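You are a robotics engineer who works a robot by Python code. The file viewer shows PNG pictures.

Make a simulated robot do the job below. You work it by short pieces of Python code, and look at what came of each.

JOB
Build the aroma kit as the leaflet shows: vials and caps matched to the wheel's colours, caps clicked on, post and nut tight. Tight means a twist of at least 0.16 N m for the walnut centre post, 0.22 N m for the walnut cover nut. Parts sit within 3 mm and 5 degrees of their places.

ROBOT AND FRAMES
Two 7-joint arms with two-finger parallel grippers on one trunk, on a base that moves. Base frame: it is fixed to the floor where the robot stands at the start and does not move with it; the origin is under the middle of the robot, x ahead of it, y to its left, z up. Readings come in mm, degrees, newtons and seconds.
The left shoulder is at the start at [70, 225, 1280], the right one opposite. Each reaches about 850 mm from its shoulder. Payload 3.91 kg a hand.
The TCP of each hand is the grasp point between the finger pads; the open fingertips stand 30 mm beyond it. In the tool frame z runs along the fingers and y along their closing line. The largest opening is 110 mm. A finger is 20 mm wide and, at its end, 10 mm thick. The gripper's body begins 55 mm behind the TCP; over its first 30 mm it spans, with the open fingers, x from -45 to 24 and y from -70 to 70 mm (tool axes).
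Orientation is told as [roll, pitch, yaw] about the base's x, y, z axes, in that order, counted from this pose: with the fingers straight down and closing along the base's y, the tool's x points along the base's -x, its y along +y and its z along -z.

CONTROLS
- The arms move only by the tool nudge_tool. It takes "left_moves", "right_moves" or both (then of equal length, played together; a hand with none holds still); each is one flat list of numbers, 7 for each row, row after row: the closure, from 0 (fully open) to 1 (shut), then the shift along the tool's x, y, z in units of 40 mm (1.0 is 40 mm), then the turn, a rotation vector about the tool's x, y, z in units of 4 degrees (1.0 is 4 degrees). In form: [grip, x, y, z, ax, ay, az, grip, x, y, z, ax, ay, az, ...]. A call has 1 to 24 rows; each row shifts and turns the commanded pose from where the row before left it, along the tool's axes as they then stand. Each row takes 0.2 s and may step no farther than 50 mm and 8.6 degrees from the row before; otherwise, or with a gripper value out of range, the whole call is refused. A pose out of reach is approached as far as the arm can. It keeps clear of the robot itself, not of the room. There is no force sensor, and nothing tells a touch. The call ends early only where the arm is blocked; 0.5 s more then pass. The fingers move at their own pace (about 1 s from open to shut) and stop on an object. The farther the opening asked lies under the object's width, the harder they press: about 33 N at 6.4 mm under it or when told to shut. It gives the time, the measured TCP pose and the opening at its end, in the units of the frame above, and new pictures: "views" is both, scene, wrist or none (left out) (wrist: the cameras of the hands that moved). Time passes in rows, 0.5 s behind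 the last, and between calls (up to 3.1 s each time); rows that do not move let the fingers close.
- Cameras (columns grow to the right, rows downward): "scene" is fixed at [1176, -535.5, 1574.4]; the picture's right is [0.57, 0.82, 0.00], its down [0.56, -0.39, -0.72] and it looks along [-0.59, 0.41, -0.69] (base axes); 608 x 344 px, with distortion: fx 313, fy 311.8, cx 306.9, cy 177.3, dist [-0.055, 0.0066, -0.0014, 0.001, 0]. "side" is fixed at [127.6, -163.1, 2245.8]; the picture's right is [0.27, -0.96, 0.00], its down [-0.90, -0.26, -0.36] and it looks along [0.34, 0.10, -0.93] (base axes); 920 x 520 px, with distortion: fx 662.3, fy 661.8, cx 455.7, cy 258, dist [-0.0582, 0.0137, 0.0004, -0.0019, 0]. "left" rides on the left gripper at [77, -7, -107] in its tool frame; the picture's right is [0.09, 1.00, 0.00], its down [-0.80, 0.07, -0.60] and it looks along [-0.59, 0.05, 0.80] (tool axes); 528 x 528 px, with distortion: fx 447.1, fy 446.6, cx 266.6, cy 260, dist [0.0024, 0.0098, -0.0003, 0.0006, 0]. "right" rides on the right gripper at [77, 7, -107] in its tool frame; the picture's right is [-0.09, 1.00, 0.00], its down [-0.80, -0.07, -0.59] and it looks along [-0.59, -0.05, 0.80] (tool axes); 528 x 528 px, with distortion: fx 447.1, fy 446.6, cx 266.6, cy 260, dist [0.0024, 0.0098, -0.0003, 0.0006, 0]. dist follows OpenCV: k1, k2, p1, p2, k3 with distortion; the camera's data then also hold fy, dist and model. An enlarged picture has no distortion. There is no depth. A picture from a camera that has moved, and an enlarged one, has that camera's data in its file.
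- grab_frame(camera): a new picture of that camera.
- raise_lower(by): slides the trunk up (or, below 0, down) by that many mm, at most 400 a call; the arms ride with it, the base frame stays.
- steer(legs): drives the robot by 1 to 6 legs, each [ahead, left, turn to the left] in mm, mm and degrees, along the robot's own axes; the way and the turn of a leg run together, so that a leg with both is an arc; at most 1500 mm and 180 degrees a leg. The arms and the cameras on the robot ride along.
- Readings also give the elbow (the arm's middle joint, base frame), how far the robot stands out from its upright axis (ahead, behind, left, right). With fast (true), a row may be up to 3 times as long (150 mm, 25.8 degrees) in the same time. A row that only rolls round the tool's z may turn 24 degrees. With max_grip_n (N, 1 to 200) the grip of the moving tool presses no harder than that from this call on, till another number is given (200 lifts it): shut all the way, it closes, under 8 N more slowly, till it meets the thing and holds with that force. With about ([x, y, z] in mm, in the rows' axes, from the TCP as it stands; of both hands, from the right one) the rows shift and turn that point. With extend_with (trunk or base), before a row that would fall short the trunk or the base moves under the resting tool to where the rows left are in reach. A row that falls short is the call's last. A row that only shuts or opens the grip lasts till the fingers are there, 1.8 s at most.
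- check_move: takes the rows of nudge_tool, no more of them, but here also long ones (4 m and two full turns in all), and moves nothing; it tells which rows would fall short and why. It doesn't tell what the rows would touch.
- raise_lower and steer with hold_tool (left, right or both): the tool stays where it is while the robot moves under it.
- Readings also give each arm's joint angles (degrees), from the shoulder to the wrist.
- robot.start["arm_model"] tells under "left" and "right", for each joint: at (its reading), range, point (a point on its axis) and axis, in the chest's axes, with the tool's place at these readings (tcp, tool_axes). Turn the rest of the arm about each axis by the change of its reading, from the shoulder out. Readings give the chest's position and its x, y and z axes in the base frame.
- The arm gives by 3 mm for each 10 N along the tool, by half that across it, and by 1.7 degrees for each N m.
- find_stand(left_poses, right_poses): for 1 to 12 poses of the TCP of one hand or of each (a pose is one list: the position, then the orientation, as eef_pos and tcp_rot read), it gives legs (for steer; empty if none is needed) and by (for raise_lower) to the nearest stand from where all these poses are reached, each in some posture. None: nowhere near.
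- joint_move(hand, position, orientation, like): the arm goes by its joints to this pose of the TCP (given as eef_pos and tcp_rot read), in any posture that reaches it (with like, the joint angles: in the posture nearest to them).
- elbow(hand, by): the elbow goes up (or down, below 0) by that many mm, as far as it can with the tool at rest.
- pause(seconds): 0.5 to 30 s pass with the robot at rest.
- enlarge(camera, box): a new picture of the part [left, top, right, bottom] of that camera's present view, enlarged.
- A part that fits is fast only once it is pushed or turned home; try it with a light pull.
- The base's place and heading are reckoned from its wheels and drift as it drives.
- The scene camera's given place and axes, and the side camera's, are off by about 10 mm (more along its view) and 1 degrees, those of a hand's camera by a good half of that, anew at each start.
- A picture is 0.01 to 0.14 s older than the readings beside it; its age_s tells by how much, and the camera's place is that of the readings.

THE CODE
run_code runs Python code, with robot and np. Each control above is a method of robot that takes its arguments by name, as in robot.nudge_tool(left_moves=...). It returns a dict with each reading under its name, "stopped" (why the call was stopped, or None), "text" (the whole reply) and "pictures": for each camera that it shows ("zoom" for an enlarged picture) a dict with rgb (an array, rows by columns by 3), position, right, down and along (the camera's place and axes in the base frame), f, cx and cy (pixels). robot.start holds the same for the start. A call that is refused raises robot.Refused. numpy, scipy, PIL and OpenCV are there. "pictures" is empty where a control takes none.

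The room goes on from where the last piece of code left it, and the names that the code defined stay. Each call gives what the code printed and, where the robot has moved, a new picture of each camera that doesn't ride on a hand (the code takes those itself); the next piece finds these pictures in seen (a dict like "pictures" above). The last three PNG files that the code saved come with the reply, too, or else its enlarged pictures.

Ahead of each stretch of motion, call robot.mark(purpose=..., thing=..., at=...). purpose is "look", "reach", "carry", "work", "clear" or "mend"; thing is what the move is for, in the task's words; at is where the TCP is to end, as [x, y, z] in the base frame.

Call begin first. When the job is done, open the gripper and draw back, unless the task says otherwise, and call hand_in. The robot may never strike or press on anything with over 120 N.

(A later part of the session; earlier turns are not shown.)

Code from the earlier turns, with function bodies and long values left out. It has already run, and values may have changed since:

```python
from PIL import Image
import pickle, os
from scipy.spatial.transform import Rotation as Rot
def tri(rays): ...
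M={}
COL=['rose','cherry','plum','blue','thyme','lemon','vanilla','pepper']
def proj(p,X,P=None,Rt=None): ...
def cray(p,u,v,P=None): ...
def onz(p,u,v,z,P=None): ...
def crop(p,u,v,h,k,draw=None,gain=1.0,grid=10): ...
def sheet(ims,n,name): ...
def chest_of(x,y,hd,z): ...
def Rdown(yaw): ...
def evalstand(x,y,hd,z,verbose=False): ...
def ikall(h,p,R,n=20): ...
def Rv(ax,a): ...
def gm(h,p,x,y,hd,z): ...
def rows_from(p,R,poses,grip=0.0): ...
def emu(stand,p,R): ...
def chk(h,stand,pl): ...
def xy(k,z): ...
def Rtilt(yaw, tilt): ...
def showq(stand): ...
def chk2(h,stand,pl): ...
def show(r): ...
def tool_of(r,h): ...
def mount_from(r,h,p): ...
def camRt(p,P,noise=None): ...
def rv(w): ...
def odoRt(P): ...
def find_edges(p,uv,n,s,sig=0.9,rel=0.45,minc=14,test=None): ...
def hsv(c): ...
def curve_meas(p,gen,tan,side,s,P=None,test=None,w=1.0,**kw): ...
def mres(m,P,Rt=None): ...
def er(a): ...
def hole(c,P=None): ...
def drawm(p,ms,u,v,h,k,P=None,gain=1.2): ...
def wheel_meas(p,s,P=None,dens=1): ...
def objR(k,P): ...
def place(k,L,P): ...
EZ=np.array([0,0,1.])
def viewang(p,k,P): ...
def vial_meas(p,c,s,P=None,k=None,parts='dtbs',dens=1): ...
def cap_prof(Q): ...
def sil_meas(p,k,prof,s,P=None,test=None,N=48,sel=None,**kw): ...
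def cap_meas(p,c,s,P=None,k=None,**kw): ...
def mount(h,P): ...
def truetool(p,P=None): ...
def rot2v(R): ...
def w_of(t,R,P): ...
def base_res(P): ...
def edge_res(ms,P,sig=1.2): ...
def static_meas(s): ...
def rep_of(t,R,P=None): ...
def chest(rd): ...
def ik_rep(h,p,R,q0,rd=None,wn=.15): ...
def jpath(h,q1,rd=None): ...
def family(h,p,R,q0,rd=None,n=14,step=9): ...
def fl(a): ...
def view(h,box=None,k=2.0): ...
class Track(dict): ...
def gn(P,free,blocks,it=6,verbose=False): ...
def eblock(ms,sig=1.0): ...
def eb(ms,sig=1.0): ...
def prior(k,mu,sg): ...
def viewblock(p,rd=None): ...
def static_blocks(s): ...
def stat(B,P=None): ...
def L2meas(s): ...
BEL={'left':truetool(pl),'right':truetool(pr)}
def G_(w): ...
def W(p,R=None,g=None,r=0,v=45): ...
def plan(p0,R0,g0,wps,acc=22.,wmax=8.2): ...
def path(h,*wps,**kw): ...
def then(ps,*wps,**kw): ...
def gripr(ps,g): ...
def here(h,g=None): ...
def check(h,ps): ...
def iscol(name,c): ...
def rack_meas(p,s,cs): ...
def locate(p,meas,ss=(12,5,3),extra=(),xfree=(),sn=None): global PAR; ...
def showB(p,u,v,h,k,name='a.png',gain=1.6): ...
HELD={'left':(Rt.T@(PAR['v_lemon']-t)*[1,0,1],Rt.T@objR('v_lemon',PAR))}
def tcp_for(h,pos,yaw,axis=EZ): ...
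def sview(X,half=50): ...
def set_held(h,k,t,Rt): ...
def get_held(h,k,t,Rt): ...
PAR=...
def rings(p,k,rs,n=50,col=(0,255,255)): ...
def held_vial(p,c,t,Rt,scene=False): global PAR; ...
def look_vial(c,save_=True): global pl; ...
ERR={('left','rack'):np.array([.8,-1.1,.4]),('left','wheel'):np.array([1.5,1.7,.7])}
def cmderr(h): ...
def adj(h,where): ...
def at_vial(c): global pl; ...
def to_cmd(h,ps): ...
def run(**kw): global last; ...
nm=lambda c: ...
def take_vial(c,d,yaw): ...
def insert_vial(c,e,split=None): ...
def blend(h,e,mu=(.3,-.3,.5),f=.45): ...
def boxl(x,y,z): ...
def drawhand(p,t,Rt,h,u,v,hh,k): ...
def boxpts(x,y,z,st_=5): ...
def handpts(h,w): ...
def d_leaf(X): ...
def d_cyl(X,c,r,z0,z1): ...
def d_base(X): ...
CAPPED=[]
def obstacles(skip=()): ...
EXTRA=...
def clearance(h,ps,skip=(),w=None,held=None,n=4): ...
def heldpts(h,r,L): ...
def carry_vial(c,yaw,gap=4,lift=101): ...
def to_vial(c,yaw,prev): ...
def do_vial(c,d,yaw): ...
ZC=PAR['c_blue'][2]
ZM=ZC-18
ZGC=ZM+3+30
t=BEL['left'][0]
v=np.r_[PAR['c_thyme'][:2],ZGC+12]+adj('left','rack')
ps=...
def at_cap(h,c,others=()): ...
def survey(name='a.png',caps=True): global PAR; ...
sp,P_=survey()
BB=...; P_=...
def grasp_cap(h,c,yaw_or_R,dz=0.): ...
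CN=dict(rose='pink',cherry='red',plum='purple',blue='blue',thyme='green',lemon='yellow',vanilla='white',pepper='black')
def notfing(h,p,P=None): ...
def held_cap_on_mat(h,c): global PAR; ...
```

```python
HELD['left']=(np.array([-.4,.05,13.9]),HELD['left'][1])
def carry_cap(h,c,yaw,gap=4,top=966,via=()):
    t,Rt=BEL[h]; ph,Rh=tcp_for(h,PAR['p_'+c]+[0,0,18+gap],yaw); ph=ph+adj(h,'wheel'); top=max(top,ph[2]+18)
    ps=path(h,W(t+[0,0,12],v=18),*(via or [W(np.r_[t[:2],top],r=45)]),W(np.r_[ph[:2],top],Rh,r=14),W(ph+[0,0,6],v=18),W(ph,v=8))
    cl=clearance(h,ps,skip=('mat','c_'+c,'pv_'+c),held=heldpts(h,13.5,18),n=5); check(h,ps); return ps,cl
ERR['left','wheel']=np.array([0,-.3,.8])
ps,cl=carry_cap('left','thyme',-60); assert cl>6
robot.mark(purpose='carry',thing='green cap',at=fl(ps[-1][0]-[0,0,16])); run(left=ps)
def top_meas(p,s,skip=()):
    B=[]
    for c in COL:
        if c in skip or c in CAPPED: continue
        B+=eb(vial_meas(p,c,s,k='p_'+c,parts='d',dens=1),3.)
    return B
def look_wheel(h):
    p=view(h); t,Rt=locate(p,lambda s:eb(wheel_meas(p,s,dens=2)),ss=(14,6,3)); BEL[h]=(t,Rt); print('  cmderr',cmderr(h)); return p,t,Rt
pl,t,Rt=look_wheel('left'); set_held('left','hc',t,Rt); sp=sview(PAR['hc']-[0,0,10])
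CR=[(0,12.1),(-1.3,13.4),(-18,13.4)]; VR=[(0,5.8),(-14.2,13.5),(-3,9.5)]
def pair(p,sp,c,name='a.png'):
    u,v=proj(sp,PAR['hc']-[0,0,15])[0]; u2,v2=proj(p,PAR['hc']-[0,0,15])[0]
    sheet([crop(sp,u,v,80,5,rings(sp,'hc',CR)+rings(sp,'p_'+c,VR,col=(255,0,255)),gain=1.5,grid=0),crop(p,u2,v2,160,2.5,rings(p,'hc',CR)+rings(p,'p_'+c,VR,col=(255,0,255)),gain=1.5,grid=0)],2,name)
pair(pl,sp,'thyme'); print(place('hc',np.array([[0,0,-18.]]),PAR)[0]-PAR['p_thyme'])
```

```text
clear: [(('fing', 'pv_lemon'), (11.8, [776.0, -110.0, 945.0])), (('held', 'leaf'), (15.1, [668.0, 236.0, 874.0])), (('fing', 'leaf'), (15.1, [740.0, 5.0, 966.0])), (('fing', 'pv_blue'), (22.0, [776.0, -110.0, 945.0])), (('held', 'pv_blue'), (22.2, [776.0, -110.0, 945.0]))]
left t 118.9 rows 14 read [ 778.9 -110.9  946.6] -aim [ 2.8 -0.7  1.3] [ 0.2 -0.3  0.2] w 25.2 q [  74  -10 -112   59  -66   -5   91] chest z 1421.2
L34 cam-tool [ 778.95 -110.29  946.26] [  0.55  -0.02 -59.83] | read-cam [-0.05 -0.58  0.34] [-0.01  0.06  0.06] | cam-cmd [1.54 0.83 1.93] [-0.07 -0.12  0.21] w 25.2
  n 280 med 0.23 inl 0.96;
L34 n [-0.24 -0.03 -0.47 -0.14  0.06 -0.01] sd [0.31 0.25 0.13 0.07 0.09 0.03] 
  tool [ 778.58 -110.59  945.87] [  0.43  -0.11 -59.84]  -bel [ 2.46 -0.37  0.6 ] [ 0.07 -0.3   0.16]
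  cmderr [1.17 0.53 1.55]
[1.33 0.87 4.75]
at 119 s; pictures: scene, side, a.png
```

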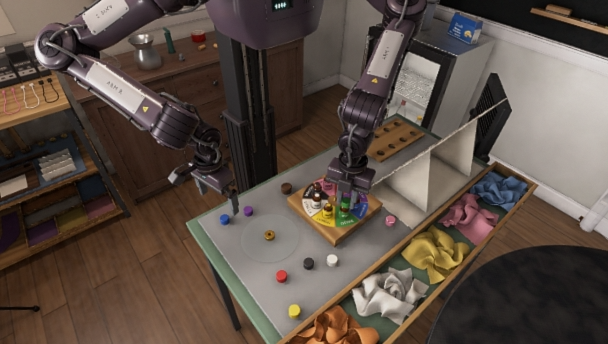

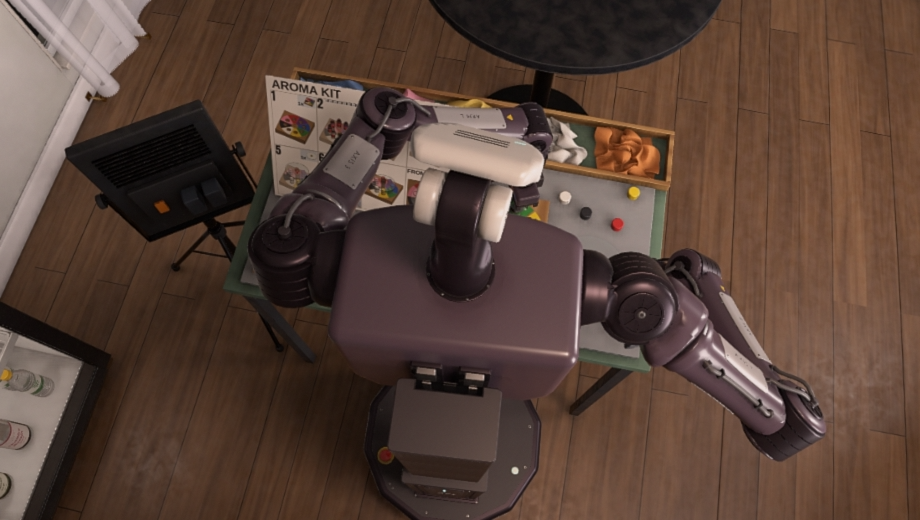

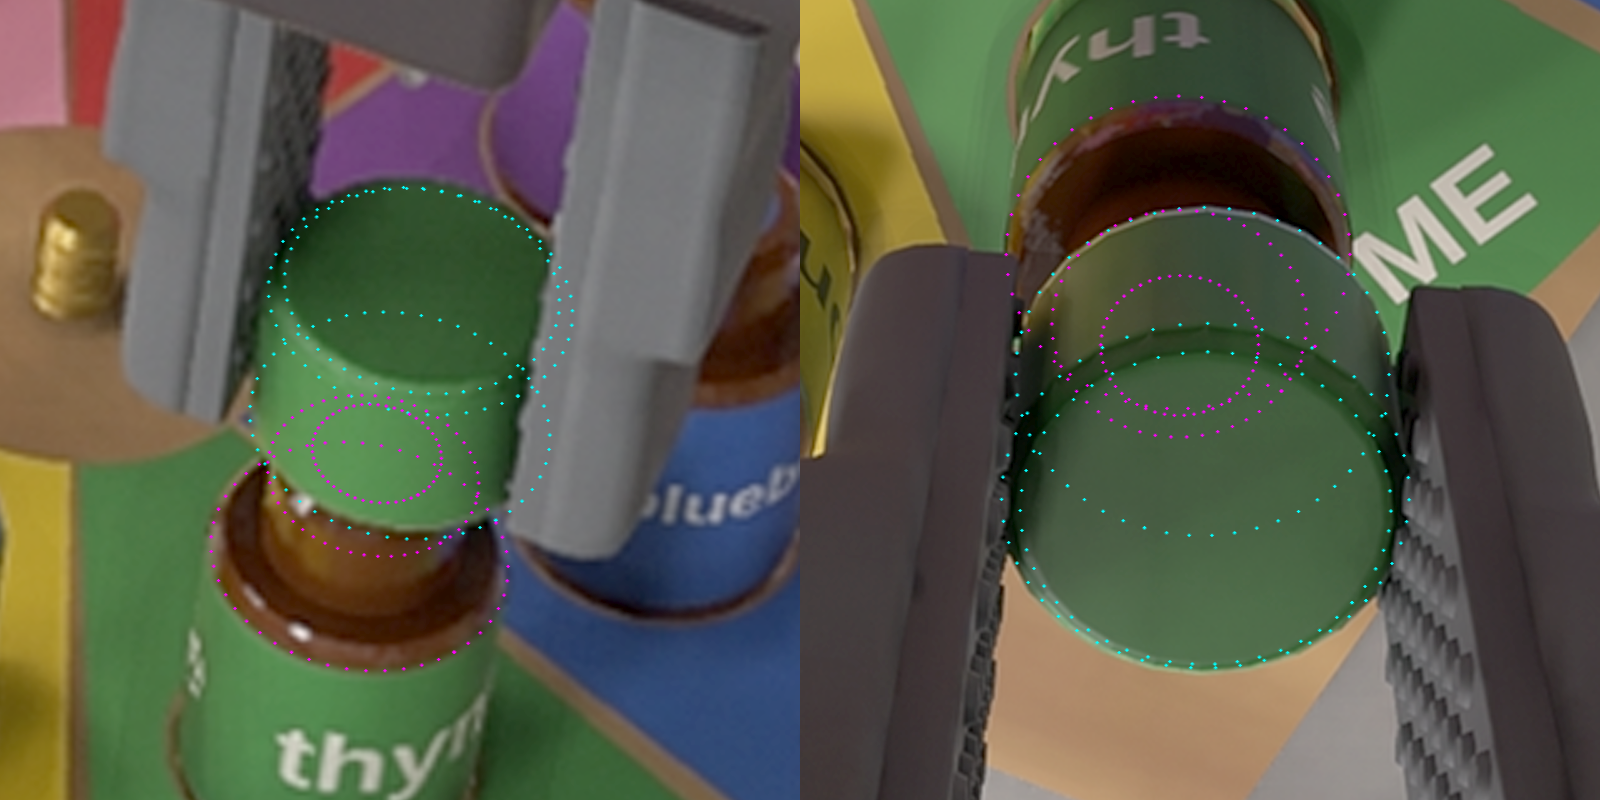

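```python
def sil_out(p,k,prof,s,P=None,N=96,sel=None,rel=.5,minc=9,sig=.9):
    """silhouette, first strong edge coming from outside"""
    global find_edges
    fe=find_edges
    def fe2(p,uv,n,s,test=None,**kw): return fe(p,uv,-n,s,rel=rel,minc=minc,sig=sig)
    find_edges=fe2
    try: return sil_meas(p,k,prof,s,P,None,N,sel)
    finally: find_edges=fe
def occl(p,t,Rt,w=25.2):
    """True where the sight line to X misses the fingers and the body"""
    o=Rt.T@(camRt(p,PAR)[1]-t)
    def sel(X,uv,n):
        q=(X-t)@Rt; d=o-q; d/=np.linalg.norm(d,axis=1)[:,None]; S_=q[:,None,:]+np.arange(0,140,1.5)[None,:,None]*d[:,None,:]
        x,y,z=S_[...,0],np.abs(S_[...,1]),S_[...,2]
        hit=((np.abs(x)<11.5)&(y>w/2-1.2)&(y<w/2+17)&(z<31.5)&(z>-55))|((np.abs(x)<25)&(y<57)&(z<-54)&(z>-102))|((x>-47)&(x<-23)&(y<17)&(z<-58)&(z>-102))
        return ~hit.any(1)
    return sel
def fit_held(h,p,sp,t,Rt,k='hc',prof=cap_prof,xfree=(),extra=(),w=25.2,ss=(4,2.5,2)):
    global PAR
    set_held(h,k,t,Rt); mu,mt=PAR[k].copy(),PAR['t'+k].copy()
    for s_ in ss:
        B=eb(sil_out(p,k,prof,s_*1.2,sel=occl(p,t,Rt,w)))+(eb(sil_out(sp,k,prof,s_,sel=occl(sp,t,Rt,w),rel=.7),1.3) if sp is not None else [])
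        PAR,SD=gn(PAR,[k,'t'+k]+list(xfree),B+[prior(k,mu,[1,1,.6]),prior('t'+k,mt,.25)]+list(extra))
    stat(B); get_held(h,k,t,Rt); print('  in tool',HELD[h][0],'sd',SD[k],'tilt',PAR['t'+k],[(x,PAR[x],SD[x]) for x in xfree]); return B
B=fit_held('left',pl,sp,t,Rt,xfree=['cdim'],extra=[prior('cdim',[13.45,18,1.3],[.15,.3,.2])])
def cap_err(c): return place('hc',np.array([[0,0,-18.]]),PAR)[0]-PAR['p_'+c]
print(cap_err('thyme'))
def pairB(p,sp,B,c=None,name='a.png'):
    u,v=proj(sp,PAR['hc']-[0,0,15])[0]; u2,v2=proj(p,PAR['hc']-[0,0,15])[0]; ms=[m for b in B for m in b.ms]
    sheet([drawm(sp,ms,u,v,70,5,gain=1.5),drawm(p,ms,u2,v2,140,2.5,gain=1.5)],2,name)
pairB(pl,sp,B)
```

```text
n 50 med 0.43 inl 0.92;  n 45 med 0.12 inl 0.91;
  in tool [-0.1  -0.08 13.59] sd [0.07 0.07 0.16] tilt [ 0.11 -0.31] [('cdim', array([13.51, 17.92,  1.23]), array([0.07, 0.23, 0.19]))]
[1.08 1.08 5.06]
at 119 s; pictures: a.png
```

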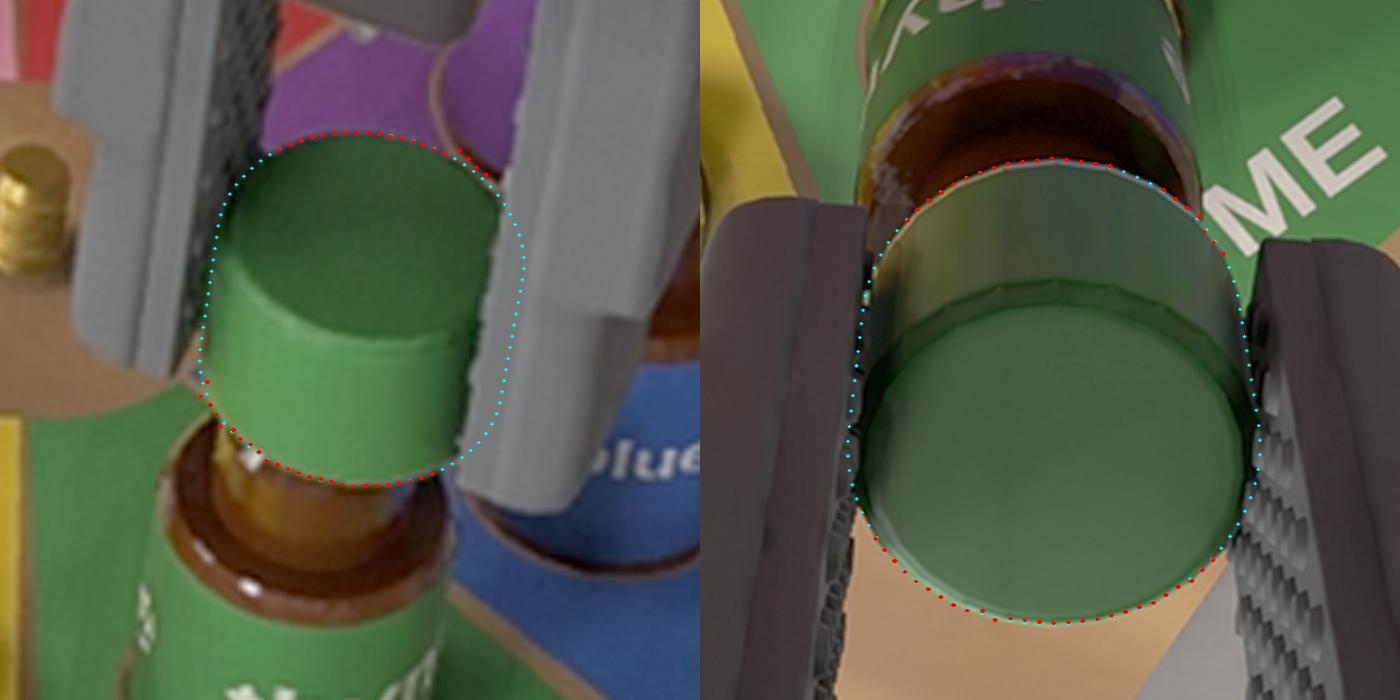

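```python
PAR['cdim']=np.array([13.5,17.95,1.25])
def look_cap(h,c,scene=True):
    p,t,Rt=look_wheel(h); set_held(h,'hc',t,Rt); sp=sview(PAR['hc']-[0,0,10]) if scene else None
    B=fit_held(h,p,sp,t,Rt); e=cap_err(c); print('  cap bottom - vial top',e)
    pair(p,sp if scene else p,c); return e
e=cap_err('thyme'); b=blend('left',e,mu=(0.3,0,1.)); print(b)
t,Rt=BEL['left']; p1=t-np.r_[b[:2],b[2]-1.0]; p2=p1-[0,0,1+14]
robot.mark(purpose='work',thing='green cap',at=fl(p2))
run(left=path('left',W(p1,v=3),W(p2,v=4)))
e=look_cap('left','thyme')
```

```text
[0.69 0.84 4.81]
left t 120.4 rows 6 read [ 777.9 -112.3  929.6] -aim [ 0.  -0.8  2.5] [ 0.1  0.1 -0.1] w 25.2 q [  72  -11 -113   56  -64   -5   90] chest z 1421.2
L35 cam-tool [ 776.6  -111.59  929.73] [  0.39  -0.02 -59.9 ] | read-cam [ 1.3  -0.68 -0.13] [ 0.02 -0.   -0.08] | cam-cmd [-0.12  0.37  4.22] [-0.16  0.02  0.14] w 25.2
  n 262 med 0.24 inl 0.97;
L35 n [ 0.77 -0.43 -1.01 -0.12  0.06  0.02] sd [0.26 0.21 0.12 0.07 0.08 0.02] 
  tool [ 777.29 -112.24  928.8 ] [  0.27  -0.1  -59.87]  -bel [-0.61 -0.81  1.74] [-0.07  0.14 -0.04]
  cmderr [ 0.56 -0.28  3.29]
  n 53 med 0.39 inl 1.0;  n 45 med 0.11 inl 0.98;
  in tool [-0.08 -0.04 13.59] sd [0.07 0.07 0.08] tilt [ 0.08 -0.22] []
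  cap bottom - vial top [ -0.26  -0.56 -12.01]
at 120 s; pictures: scene, side, a.png
```

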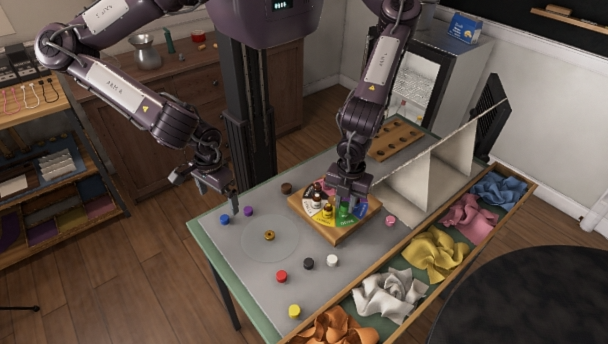

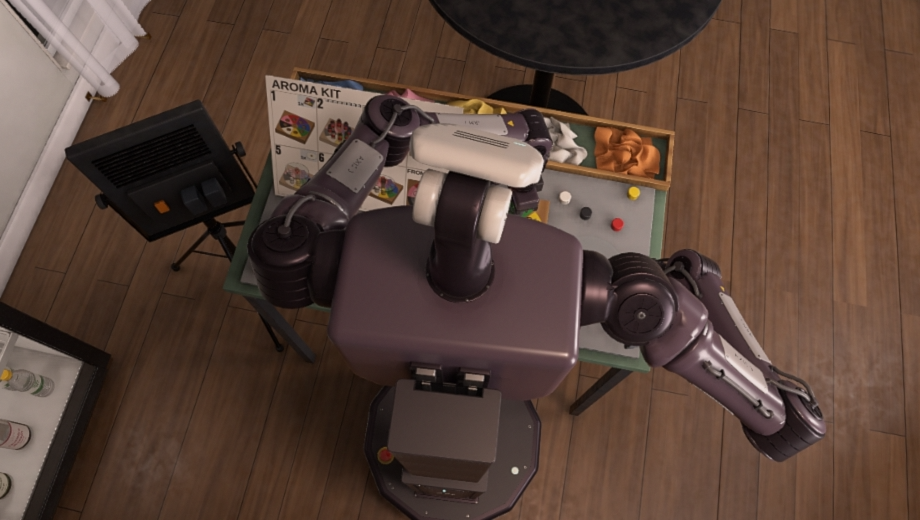

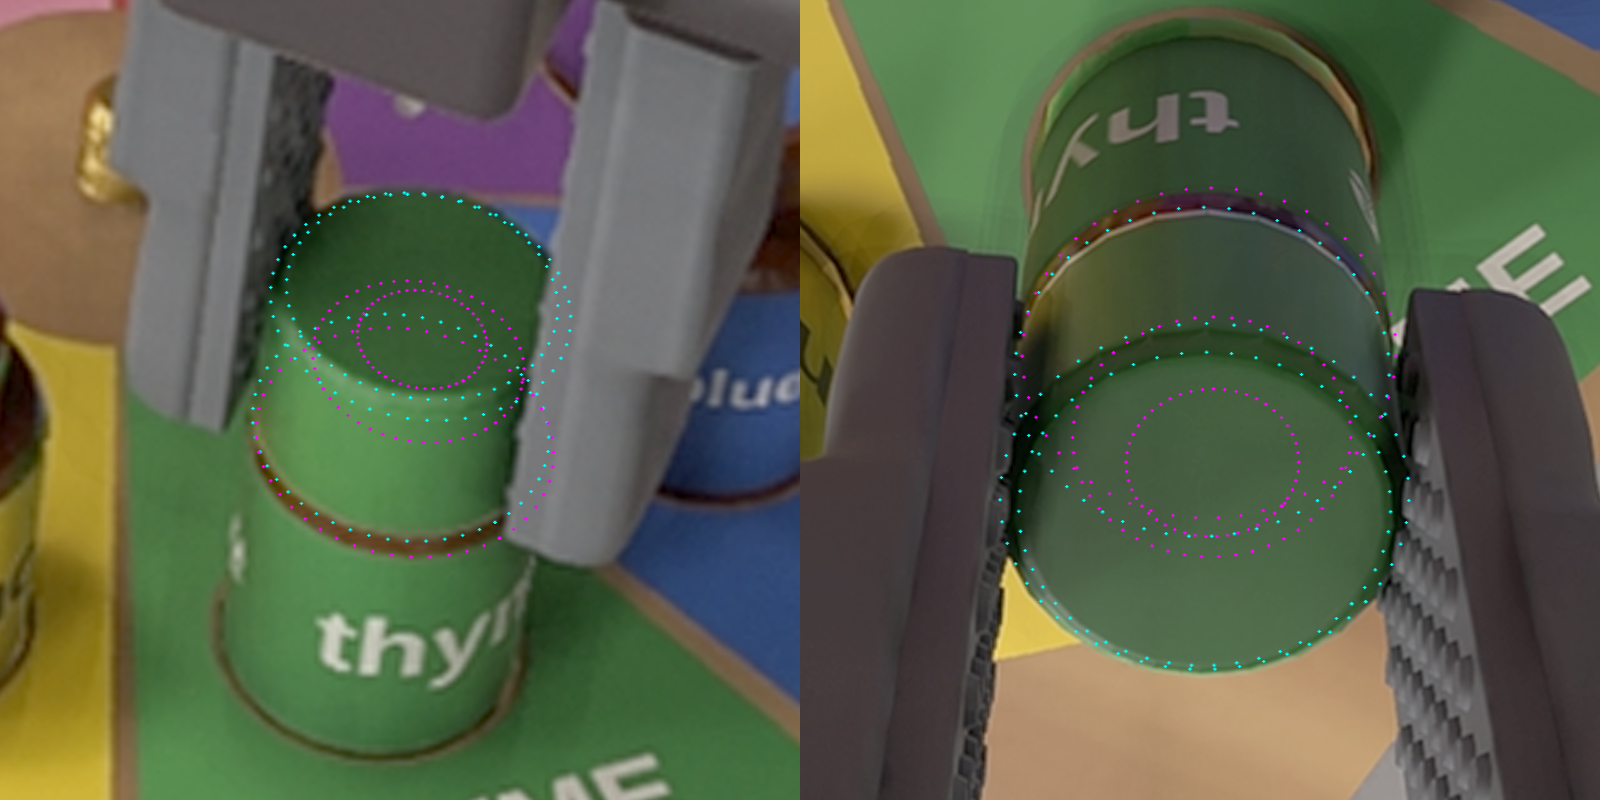

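```python
t,Rt=BEL['left']
robot.mark(purpose='work',thing='green cap',at=fl(t))
run(left=path('left',W(t-[0,0,5.5],v=3)))
e=look_cap('left','thyme'); os.replace('a.png','b.png')
t,Rt=BEL['left']; over=cmderr('left')[2]-1.0; print('overtravel',over)
run(left=path('left',W(t+[0,0,over+4],v=6)))
e=look_cap('left','thyme')
```

```text
left t 121.0 rows 2 read [ 777.8 -112.3  929.3] -aim [ 0.5 -0.   6. ] [ 0.2 -0.1 -0.1] w 25.2 q [  71  -11 -113   55  -64   -5   89] chest z 1421.7
L36 cam-tool [ 777.58 -111.67  927.59] [  0.45  -0.06 -59.87] | read-cam [ 0.22 -0.6   1.71] [ 0.08 -0.01 -0.11] | cam-cmd [0.85 0.29 7.58] [-0.16 -0.05  0.17] w 25.2
  n 260 med 0.24 inl 0.97;
L36 n [-0.45 -0.45  0.88 -0.11  0.02 -0.  ] sd [0.26 0.21 0.12 0.07 0.08 0.02] 
  tool [ 777.09 -112.33  928.58] [  0.38  -0.15 -59.87]  -bel [-0.19 -0.08  5.28] [ 0.01 -0.12  0.  ]
  cmderr [ 0.37 -0.37  8.57]
  n 53 med 0.4 inl 0.98;  n 45 med 0.1 inl 0.98;
  in tool [-0.07 -0.06 13.57] sd [0.07 0.07 0.08] tilt [ 0.14 -0.38] []
  cap bottom - vial top [ -0.4   -0.63 -12.22]
overtravel 7.5707683931890415
left t 121.9 rows 3 read [ 777.2 -110.1  933.2] -aim [ 0.1  2.3 -7. ] [ 0.2 -0.2  0.1] w 25.2 q [  72  -10 -112   57  -64   -6   90] chest z 1419.4
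L37 cam-tool [ 777.08 -110.45  932.8 ] [  0.51   0.01 -59.8 ] | read-cam [0.13 0.38 0.4 ] [-0.05 -0.14  0.02] | cam-cmd [0.35 1.51 1.22] [-0.07 -0.07  0.24] w 25.2
  n 265 med 0.22 inl 0.97;
L37 n [-0.2  -0.9   0.26 -0.14 -0.   -0.04] sd [0.27 0.22 0.12 0.07 0.08 0.02] 
  tool [ 776.84 -111.65  933.22] [  0.44  -0.11 -59.83]  -bel [-0.26  0.68 -6.93] [ 0.06 -0.03  0.03]
  cmderr [0.11 0.31 1.64]
  n 53 med 0.39 inl 1.0;  n 45 med 0.11 inl 1.0;
  in tool [-0.07 -0.06 13.57] sd [0.07 0.07 0.08] tilt [ 0.25 -0.45] []
  cap bottom - vial top [-0.63  0.09 -7.57]
at 122 s; pictures: scene, side, b.png, a.png
```

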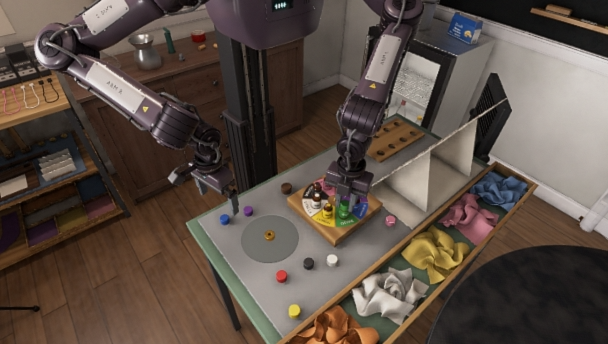

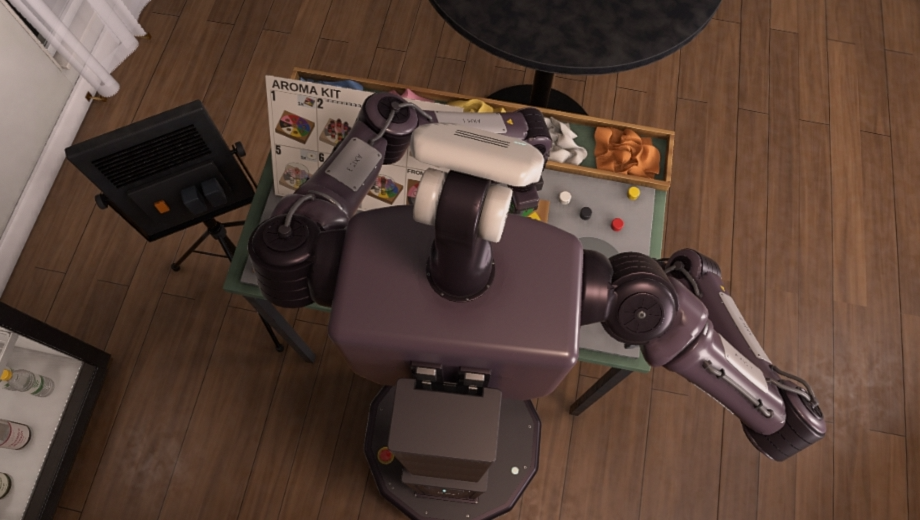

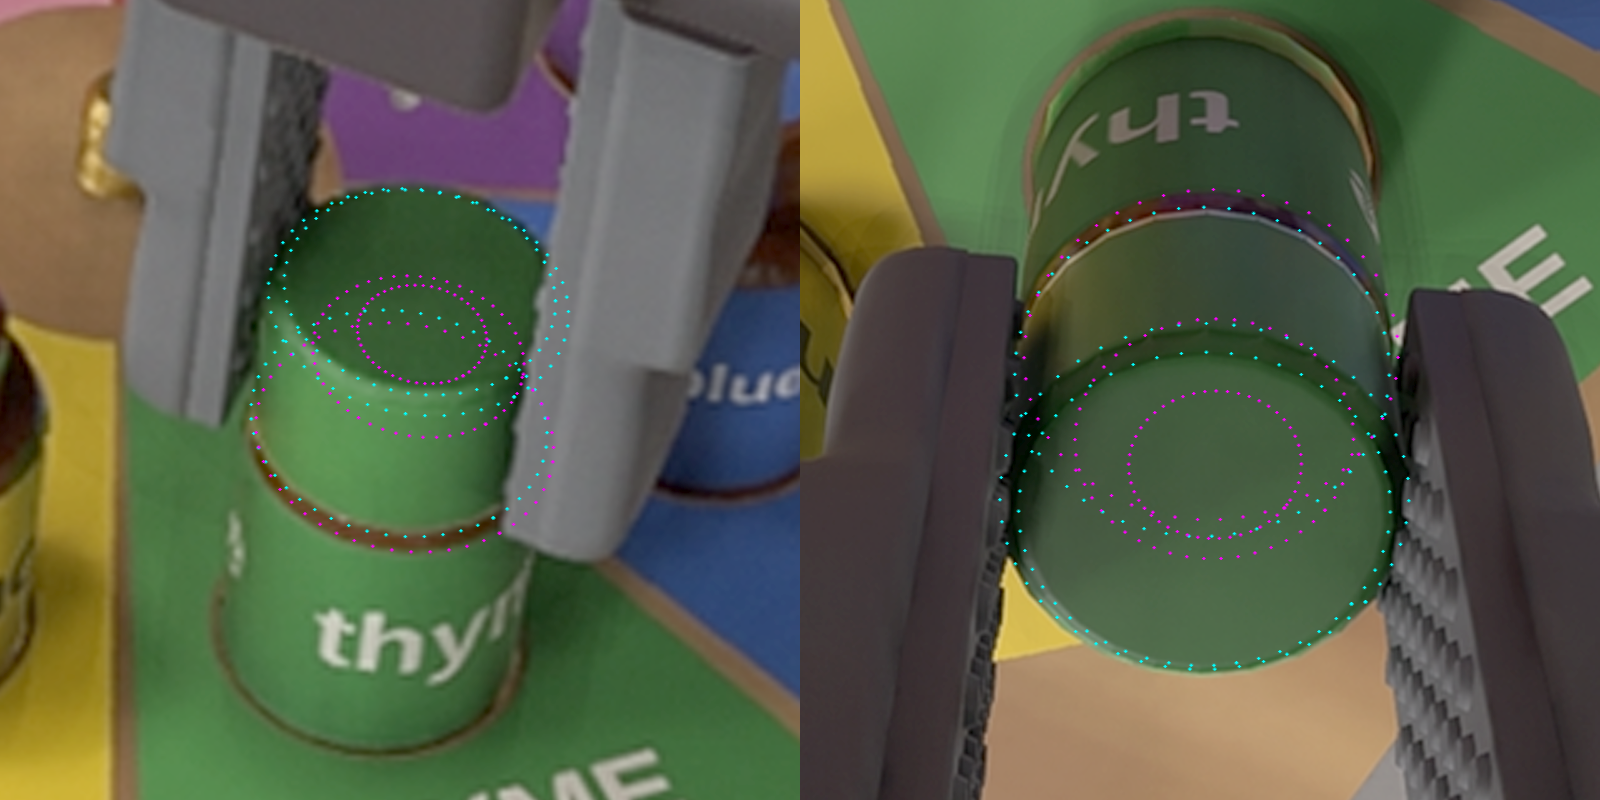

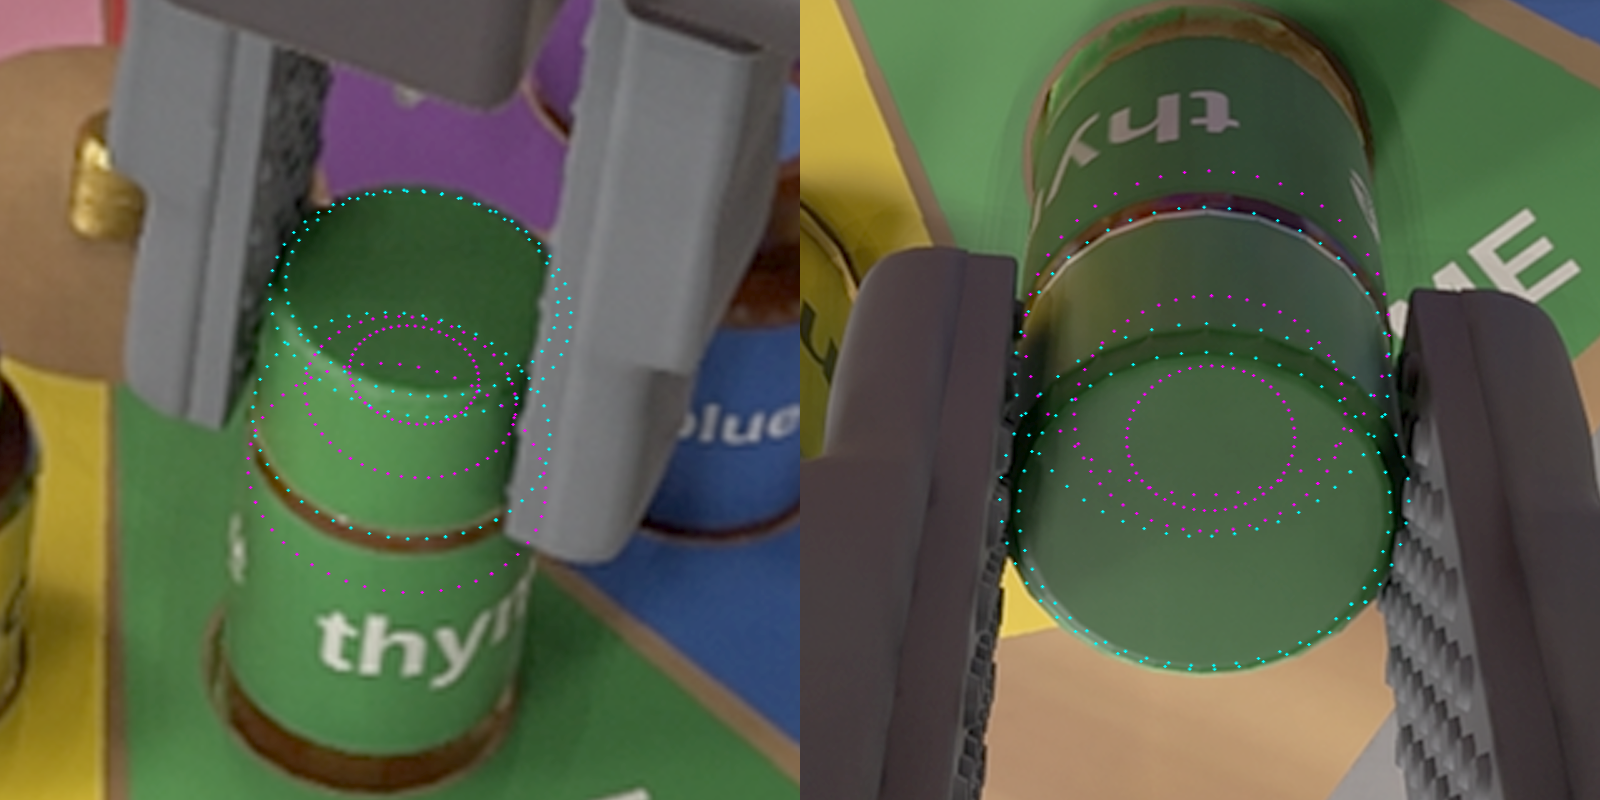

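```python
sc=2886/2324
X,res_=tri([cray(M['side'],2222*sc,621*sc),cray(M['R1'],250,412)]); print('tray near top corner',X,res_)
for uv in((1580,408),(1580,436),(1580,387)): print(onz(M['R1'],*uv,X[2]),onz(M['R1'],*uv,ZM))
print('stand plate corner',onz(M['R1'],1435,377,ZM+3),onz(M['scene'],1422,853,ZM+3))
T0=X.copy(); T1=onz(M['R1'],1580,408,X[2]); tu=(T1-T0)/np.linalg.norm(T1-T0); tn=np.cross(tu,EZ)
def d_tray(X):
    a=(X-T0)@tn; return np.hypot(np.maximum(-a,0),np.maximum(X[:,2]-np.where(a>20,905,T0[2]),0))
EXTRA['tray']=d_tray; print(tn)
EXTRA['plate']=lambda X:np.hypot(np.maximum(-((X-PAR['lf_BR'])@tu),0)+np.maximum(-((X-PAR['lf_BR'])@tn),0),np.maximum(X[:,2]-836,0))
CAPPED.append('thyme')
def Rtilt(yaw,tilt): return Rdown(yaw)@Rot.from_euler('y',-tilt,degrees=True).as_matrix()
for yaw,tilt in[(95,0),(95,15),(95,20),(95,25),(80,20),(80,25),(110,20)]:
    R=Rtilt(yaw,tilt); c=PAR['c_rose']-[0,0,9]; p=c-R@[0,0,20]
    print(yaw,tilt,p); clearance('right',[(p,R,G_(42))],n=7,skip=('c_rose',))
    p=PAR['p_rose']+[0,0,-3]-R@[0,0,20]; clearance('right',[(p,R,G_(42))],n=4,skip=('pv_rose',))
for c,y in[('blue',110),('pepper',120),('lemon',30),('lemon',15),('cherry',40),('vanilla',150),('plum',150)]:
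    print(c,y); clearance('right',[(np.r_[PAR['c_'+c][:2],ZGC],Rdown(y),G_(42))],n=3,skip=('mat','c_'+c)); clearance('right',[(PAR['p_'+c]+[0,0,20+dz],Rdown(y),G_(42)) for dz in(0,20,40)],n=3,skip=('pv_'+c,))
```

```text
tray near top corner [ 963.39 -449.    842.46] [1.3, 1.3]
[911.93 102.73 842.46] [915.4  109.71 831.35]
[923.61 107.87 842.46] [927.32 114.96 831.35]
[903.36  98.95 842.46] [906.65 105.85 831.35]
stand plate corner [906.99  42.11 834.35] [907.4   43.24 834.35]
[ 1.    0.09 -0.  ]
95 0 [853.03   6.   860.35]
  clear: [(('fing', 'mat'), (-1.0, [853.0, 6.0, 860.0])), (('wrist', 'leaf'), (0.0, [853.0, 6.0, 860.0])), (('body', 'leaf'), (5.8, [853.0, 6.0, 860.0])), (('fing', 'base'), (9.8, [853.0, 6.0, 860.0])), (('fing', 'plate'), (20.9, [853.0, 6.0, 860.0])), (('fing', 'tray'), (33.1, [853.0, 6.0, 860.0])), (('body', 'pv_blue'), (40.6, [853.0, 6.0, 860.0]))]
  clear: [(('fing', 'pv_cherry'), (10.2, [661.0, -81.0, 926.0])), (('fing', 'pv_pepper'), (26.0, [661.0, -81.0, 926.0])), (('fing', 'base'), (30.3, [661.0, -81.0, 926.0])), (('fing', 'pv_plum'), (38.7, [661.0, -81.0, 926.0]))]
95 15 [853.48   0.84 859.67]
  clear: [(('fing', 'mat'), (-3.2, [853.0, 1.0, 860.0])), (('fing', 'base'), (9.5, [853.0, 1.0, 860.0])), (('fing', 'plate'), (18.7, [853.0, 1.0, 860.0])), (('body', 'pv_blue'), (25.5, [853.0, 1.0, 860.0])), (('wrist', 'leaf'), (30.0, [853.0, 1.0, 860.0])), (('fing', 'tray'), (32.4, [853.0, 1.0, 860.0])), (('body', 'leaf'), (33.0, [853.0, 1.0, 860.0]))]
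  clear: [(('fing', 'pv_cherry'), (8.1, [661.0, -86.0, 926.0])), (('fing', 'pv_pepper'), (26.9, [661.0, -86.0, 926.0])), (('fing', 'base'), (28.1, [661.0, -86.0, 926.0])), (('fing', 'pv_plum'), (37.6, [661.0, -86.0, 926.0]))]
95 20 [853.62  -0.81 859.15]
  clear: [(('fing', 'mat'), (-3.8, [854.0, -1.0, 859.0])), (('fing', 'base'), (9.3, [854.0, -1.0, 859.0])), (('fing', 'plate'), (18.1, [854.0, -1.0, 859.0])), (('body', 'pv_blue'), (21.8, [854.0, -1.0, 859.0])), (('fing', 'tray'), (32.2, [854.0, -1.0, 859.0])), (('body', 'base'), (36.4, [854.0, -1.0, 859.0])), (('body', 'leaf'), (39.1, [854.0, -1.0, 859.0]))]
  clear: [(('fing', 'pv_cherry'), (7.8, [661.0, -88.0, 925.0])), (('fing', 'pv_pepper'), (26.8, [661.0, -88.0, 925.0])), (('fing', 'base'), (27.5, [661.0, -88.0, 925.0])), (('fing', 'pv_plum'), (37.4, [661.0, -88.0, 925.0]))]
95 25 [853.76  -2.42 858.48]
  clear: [(('fing', 'mat'), (-4.3, [854.0, -2.0, 858.0])), (('fing', 'base'), (9.2, [854.0, -2.0, 858.0])), (('fing', 'plate'), (17.6, [854.0, -2.0, 858.0])), (('body', 'pv_blue'), (19.4, [854.0, -2.0, 858.0])), (('body', 'base'), (31.9, [854.0, -2.0, 858.0])), (('fing', 'tray'), (32.0, [854.0, -2.0, 858.0])), (('cam', 'base'), (37.8, [854.0, -2.0, 858.0]))]
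  clear: [(('fing', 'pv_cherry'), (7.7, [662.0, -89.0, 924.0])), (('fing', 'pv_pepper'), (25.9, [662.0, -89.0, 924.0])), (('fing', 'base'), (27.1, [662.0, -89.0, 924.0])), (('fing', 'pv_plum'), (37.3, [662.0, -89.0, 924.0]))]
80 20 [851.84  -0.73 859.15]
  clear: [(('fing', 'mat'), (-3.8, [852.0, -1.0, 859.0])), (('fing', 'base'), (6.0, [852.0, -1.0, 859.0])), (('fing', 'plate'), (10.4, [852.0, -1.0, 859.0])), (('cam', 'pv_thyme'), (13.5, [852.0, -1.0, 859.0])), (('body', 'pv_blue'), (24.0, [852.0, -1.0, 859.0])), (('body', 'leaf'), (27.3, [852.0, -1.0, 859.0])), (('fing', 'tray'), (33.9, [852.0, -1.0, 859.0]))]
  clear: [(('fing', 'pv_cherry'), (14.5, [660.0, -88.0, 925.0])), (('fing', 'pv_pepper'), (21.0, [660.0, -88.0, 925.0])), (('fing', 'base'), (27.5, [660.0, -88.0, 925.0])), (('fing', 'pv_plum'), (40.1, [660.0, -88.0, 925.0]))]
80 25 [851.56  -2.32 858.48]
  clear: [(('fing', 'mat'), (-4.3, [852.0, -2.0, 858.0])), (('fing', 'base'), (4.9, [852.0, -2.0, 858.0])), (('fing', 'plate'), (10.0, [852.0, -2.0, 858.0])), (('cam', 'pv_thyme'), (13.3, [852.0, -2.0, 858.0])), (('body', 'pv_blue'), (16.7, [852.0, -2.0, 858.0])), (('body', 'base'), (31.9, [852.0, -2.0, 858.0])), (('body', 'leaf'), (32.7, [852.0, -2.0, 858.0]))]
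  clear: [(('fing', 'pv_cherry'), (14.3, [659.0, -89.0, 924.0])), (('fing', 'pv_pepper'), (19.6, [659.0, -89.0, 924.0])), (('fing', 'base'), (27.1, [659.0, -89.0, 924.0])), (('fing', 'pv_plum'), (39.8, [659.0, -89.0, 924.0]))]
110 20 [855.37  -0.43 859.15]
  clear: [(('fing', 'mat'), (-3.8, [855.0, -0.0, 859.0])), (('fing', 'base'), (9.9, [855.0, -0.0, 859.0])), (('fing', 'plate'), (10.7, [855.0, -0.0, 859.0])), (('fing', 'tray'), (29.9, [855.0, -0.0, 859.0])), (('body', 'pv_blue'), (32.5, [855.0, -0.0, 859.0])), (('body', 'base'), (36.4, [855.0, -0.0, 859.0])), (('body', 'leaf'), (45.2, [855.0, -0.0, 859.0]))]
  clear: [(('fing', 'pv_cherry'), (2.3, [663.0, -87.0, 925.0])), (('fing', 'pv_pepper'), (23.4, [663.0, -87.0, 925.0])), (('fing', 'base'), (27.5, [663.0, -87.0, 925.0])), (('fing', 'pv_plum'), (38.5, [663.0, -87.0, 925.0]))]
blue 110
  clear: [(('fing', 'cover'), (31.1, [589.0, -391.0, 864.0])), (('fing', 'c_plum'), (40.3, [589.0, -391.0, 864.0])), (('body', 'c_plum'), (74.3, [589.0, -391.0, 864.0]))]
  clear: [(('fing', 'pv_plum'), (14.3, [771.0, -66.0, 929.0])), (('fing', 'pv_thyme'), (23.0, [771.0, -66.0, 929.0])), (('fing', 'base'), (33.4, [771.0, -66.0, 929.0]))]
pepper 120
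  clear: [(('fing', 'c_vanilla'), (17.3, [837.0, -270.0, 864.0])), (('fing', 'cover'), (22.4, [837.0, -270.0, 864.0])), (('fing', 'c_cherry'), (40.2, [837.0, -270.0, 864.0]))]
  clear: [(('fing', 'pv_rose'), (18.2, [667.0, -125.0, 929.0])), (('fing', 'pv_vanilla'), (19.1, [667.0, -125.0, 929.0])), (('fing', 'base'), (33.4, [667.0, -125.0, 929.0]))]
lemon 30
  clear: [(('fing', 'tray'), (12.4, [921.0, -368.0, 864.0])), (('fing', 'c_cherry'), (51.5, [921.0, -368.0, 864.0])), (('body', 'c_cherry'), (76.2, [921.0, -368.0, 864.0]))]
  clear: [(('fing', 'pv_thyme'), (18.1, [750.0, -148.0, 929.0])), (('fing', 'pv_vanilla'), (18.9, [750.0, -148.0, 929.0])), (('fing', 'base'), (33.3, [750.0, -148.0, 929.0]))]
lemon 15
  clear: [(('fing', 'tray'), (19.4, [921.0, -368.0, 864.0])), (('fing', 'c_cherry'), (59.8, [921.0, -368.0, 864.0])), (('body', 'tray'), (76.9, [921.0, -368.0, 864.0]))]
  clear: [(('fing', 'pv_thyme'), (11.8, [750.0, -148.0, 929.0])), (('fing', 'pv_vanilla'), (24.9, [750.0, -148.0, 929.0])), (('fing', 'base'), (33.3, [750.0, -148.0, 929.0]))]
cherry 40
  clear: [(('fing', 'cover'), (15.9, [830.0, -347.0, 864.0])), (('fing', 'c_pepper'), (35.1, [830.0, -347.0, 864.0])), (('fing', 'c_lemon'), (47.2, [830.0, -347.0, 864.0]))]
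  clear: [(('fing', 'pv_plum'), (14.6, [690.0, -44.0, 929.0])), (('fing', 'pv_rose'), (22.8, [690.0, -44.0, 929.0])), (('fing', 'base'), (33.3, [690.0, -44.0, 929.0]))]
vanilla 150
  clear: [(('fing', 'c_pepper'), (13.6, [863.0, -214.0, 864.0])), (('fing', 'base'), (34.2, [863.0, -214.0, 864.0])), (('fing', 'tray'), (51.4, [863.0, -214.0, 864.0]))]
  clear: [(('fing', 'pv_lemon'), (12.5, [704.0, -153.0, 929.0])), (('fing', 'pv_pepper'), (24.9, [704.0, -153.0, 929.0])), (('fing', 'base'), (33.3, [704.0, -153.0, 929.0]))]
plum 150
  clear: [(('fing', 'cover'), (7.2, [597.0, -320.0, 864.0])), (('fing', 'c_blue'), (22.4, [597.0, -320.0, 864.0])), (('body', 'c_blue'), (69.8, [597.0, -320.0, 864.0]))]
  clear: [(('fing', 'pv_cherry'), (11.7, [734.0, -37.0, 929.0])), (('fing', 'pv_blue'), (25.2, [734.0, -37.0, 929.0])), (('fing', 'base'), (33.4, [734.0, -37.0, 929.0]))]
at 122 s; pictures: none, as the robot has not moved
```

```python
t,Rt=BEL['left']
robot.mark(purpose='clear',thing='green cap',at=fl(t-[0,0,4.6]))
run(left=gripr(path('left',W(t-[0,0,4.6+.8],v=4)),G_(42)))
t=BEL['left'][0]; v=np.r_[PAR['post'][:2],958]
psl=path('left',W(t+[0,0,14],v=20),W(np.r_[t[:2],975],r=22),W(v+[0,0,10],5,r=30),W(v,v=15))
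clearance('left',psl,skip=('mat',)); check('left',psl)
ERR['right','mat']=np.zeros(3)
v=np.r_[PAR['c_blue'][:2],ZGC+12]
psr=path('right',W(v+[0,0,35],110,G_(42),v=14),W(v,v=14)); clearance('right',psr,skip=('mat',)); check('right',psr)
psr=here('right')*(len(psl)-len(psr))+psr
robot.mark(purpose='reach',thing='blue cap',at=fl(np.r_[v[:2],ZGC]))
run(left=psl,right=psr)
def at_cap(h,c,others=()):
    p=view(h)
    def meas(s): return sum([eb(cap_meas(p,k,s,N=72) if s>3 else sil_out(p,'c_'+k,cap_prof,2.5,sel=occl(p,*truetool(p),w=42))) for k in[c]+list(others)],[])
    t,Rt=locate(p,meas,ss=(16,8,4,3),sn=np.array([1.2,1.2,.8,.08,.08,.08])); BEL[h]=(t,Rt)
    d=Rt.T@(PAR['c_'+c]-t); print('cap in tool',d,'cmderr',cmderr(h)); showB(p,528,385,385,1.2); return p,d
pr,d=at_cap('right','blue')
```

```text
left t 123.2 rows 3 read [ 777.2 -110.4  927.3] -aim [ 0.4  1.3 -0.5] [0.1 0.  0.1] w 42.4 q [  71  -11 -113   56  -64   -6   90] chest z 1419.5
  clear: [(('fing', 'pv_lemon'), (3.3, [777.0, -112.0, 938.0])), (('fing', 'pv_thyme'), (6.7, [777.0, -112.0, 938.0])), (('fing', 'pv_blue'), (21.2, [777.0, -112.0, 938.0])), (('fing', 'post'), (23.3, [546.0, 125.0, 958.0]))]
  clear: [(('fing', 'c_blue'), (7.5, [589.0, -391.0, 876.0])), (('fing', 'cover'), (32.9, [589.0, -391.0, 876.0])), (('fing', 'c_plum'), (40.3, [589.0, -391.0, 876.0])), (('body', 'c_blue'), (81.8, [589.0, -391.0, 876.0]))]
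left t 126.6 rows 12 read [547.1 125.1 957.7] -aim [ 0.7  0.2 -0.3] [ 0.1 -0.2 -0.3] w 42.4 q [  66   53 -113  125  -61  -35  150] chest z 1418.9
right t 126.6 rows 12 read [ 588.9 -392.2  877.1] -aim [ 0.  -0.7  0.8] [0.1 0.1 0. ] w 42.0 q [-41  51  -1 112 -52 -44 -19] chest z 1418.9
R38 cam-tool [ 588.89 -390.3   876.3 ] [  0.06  -0.16 110.05] | read-cam [-0.03 -1.87  0.8 ] [-0.07  0.01 -0.02] | cam-cmd [-0.34  0.88 -0.41] [0.2  0.17 0.16] w 42.0
  n 96 med 0.23 inl 0.95;
R38 n [ 0.09 -1.25  1.53  0.    0.    0.  ] sd [0.23 0.24 0.22 0.08 0.08 0.08] 
  tool [ 588.96 -391.55  877.83] [  0.07  -0.16 110.05]  -bel [ 0.13 -0.08  1.49] [0.13 0.12 0.05]
cap in tool [-0.04  0.06 28.49] cmderr [-0.27 -0.37  1.13]
at 127 s; pictures: scene, side, a.png
```

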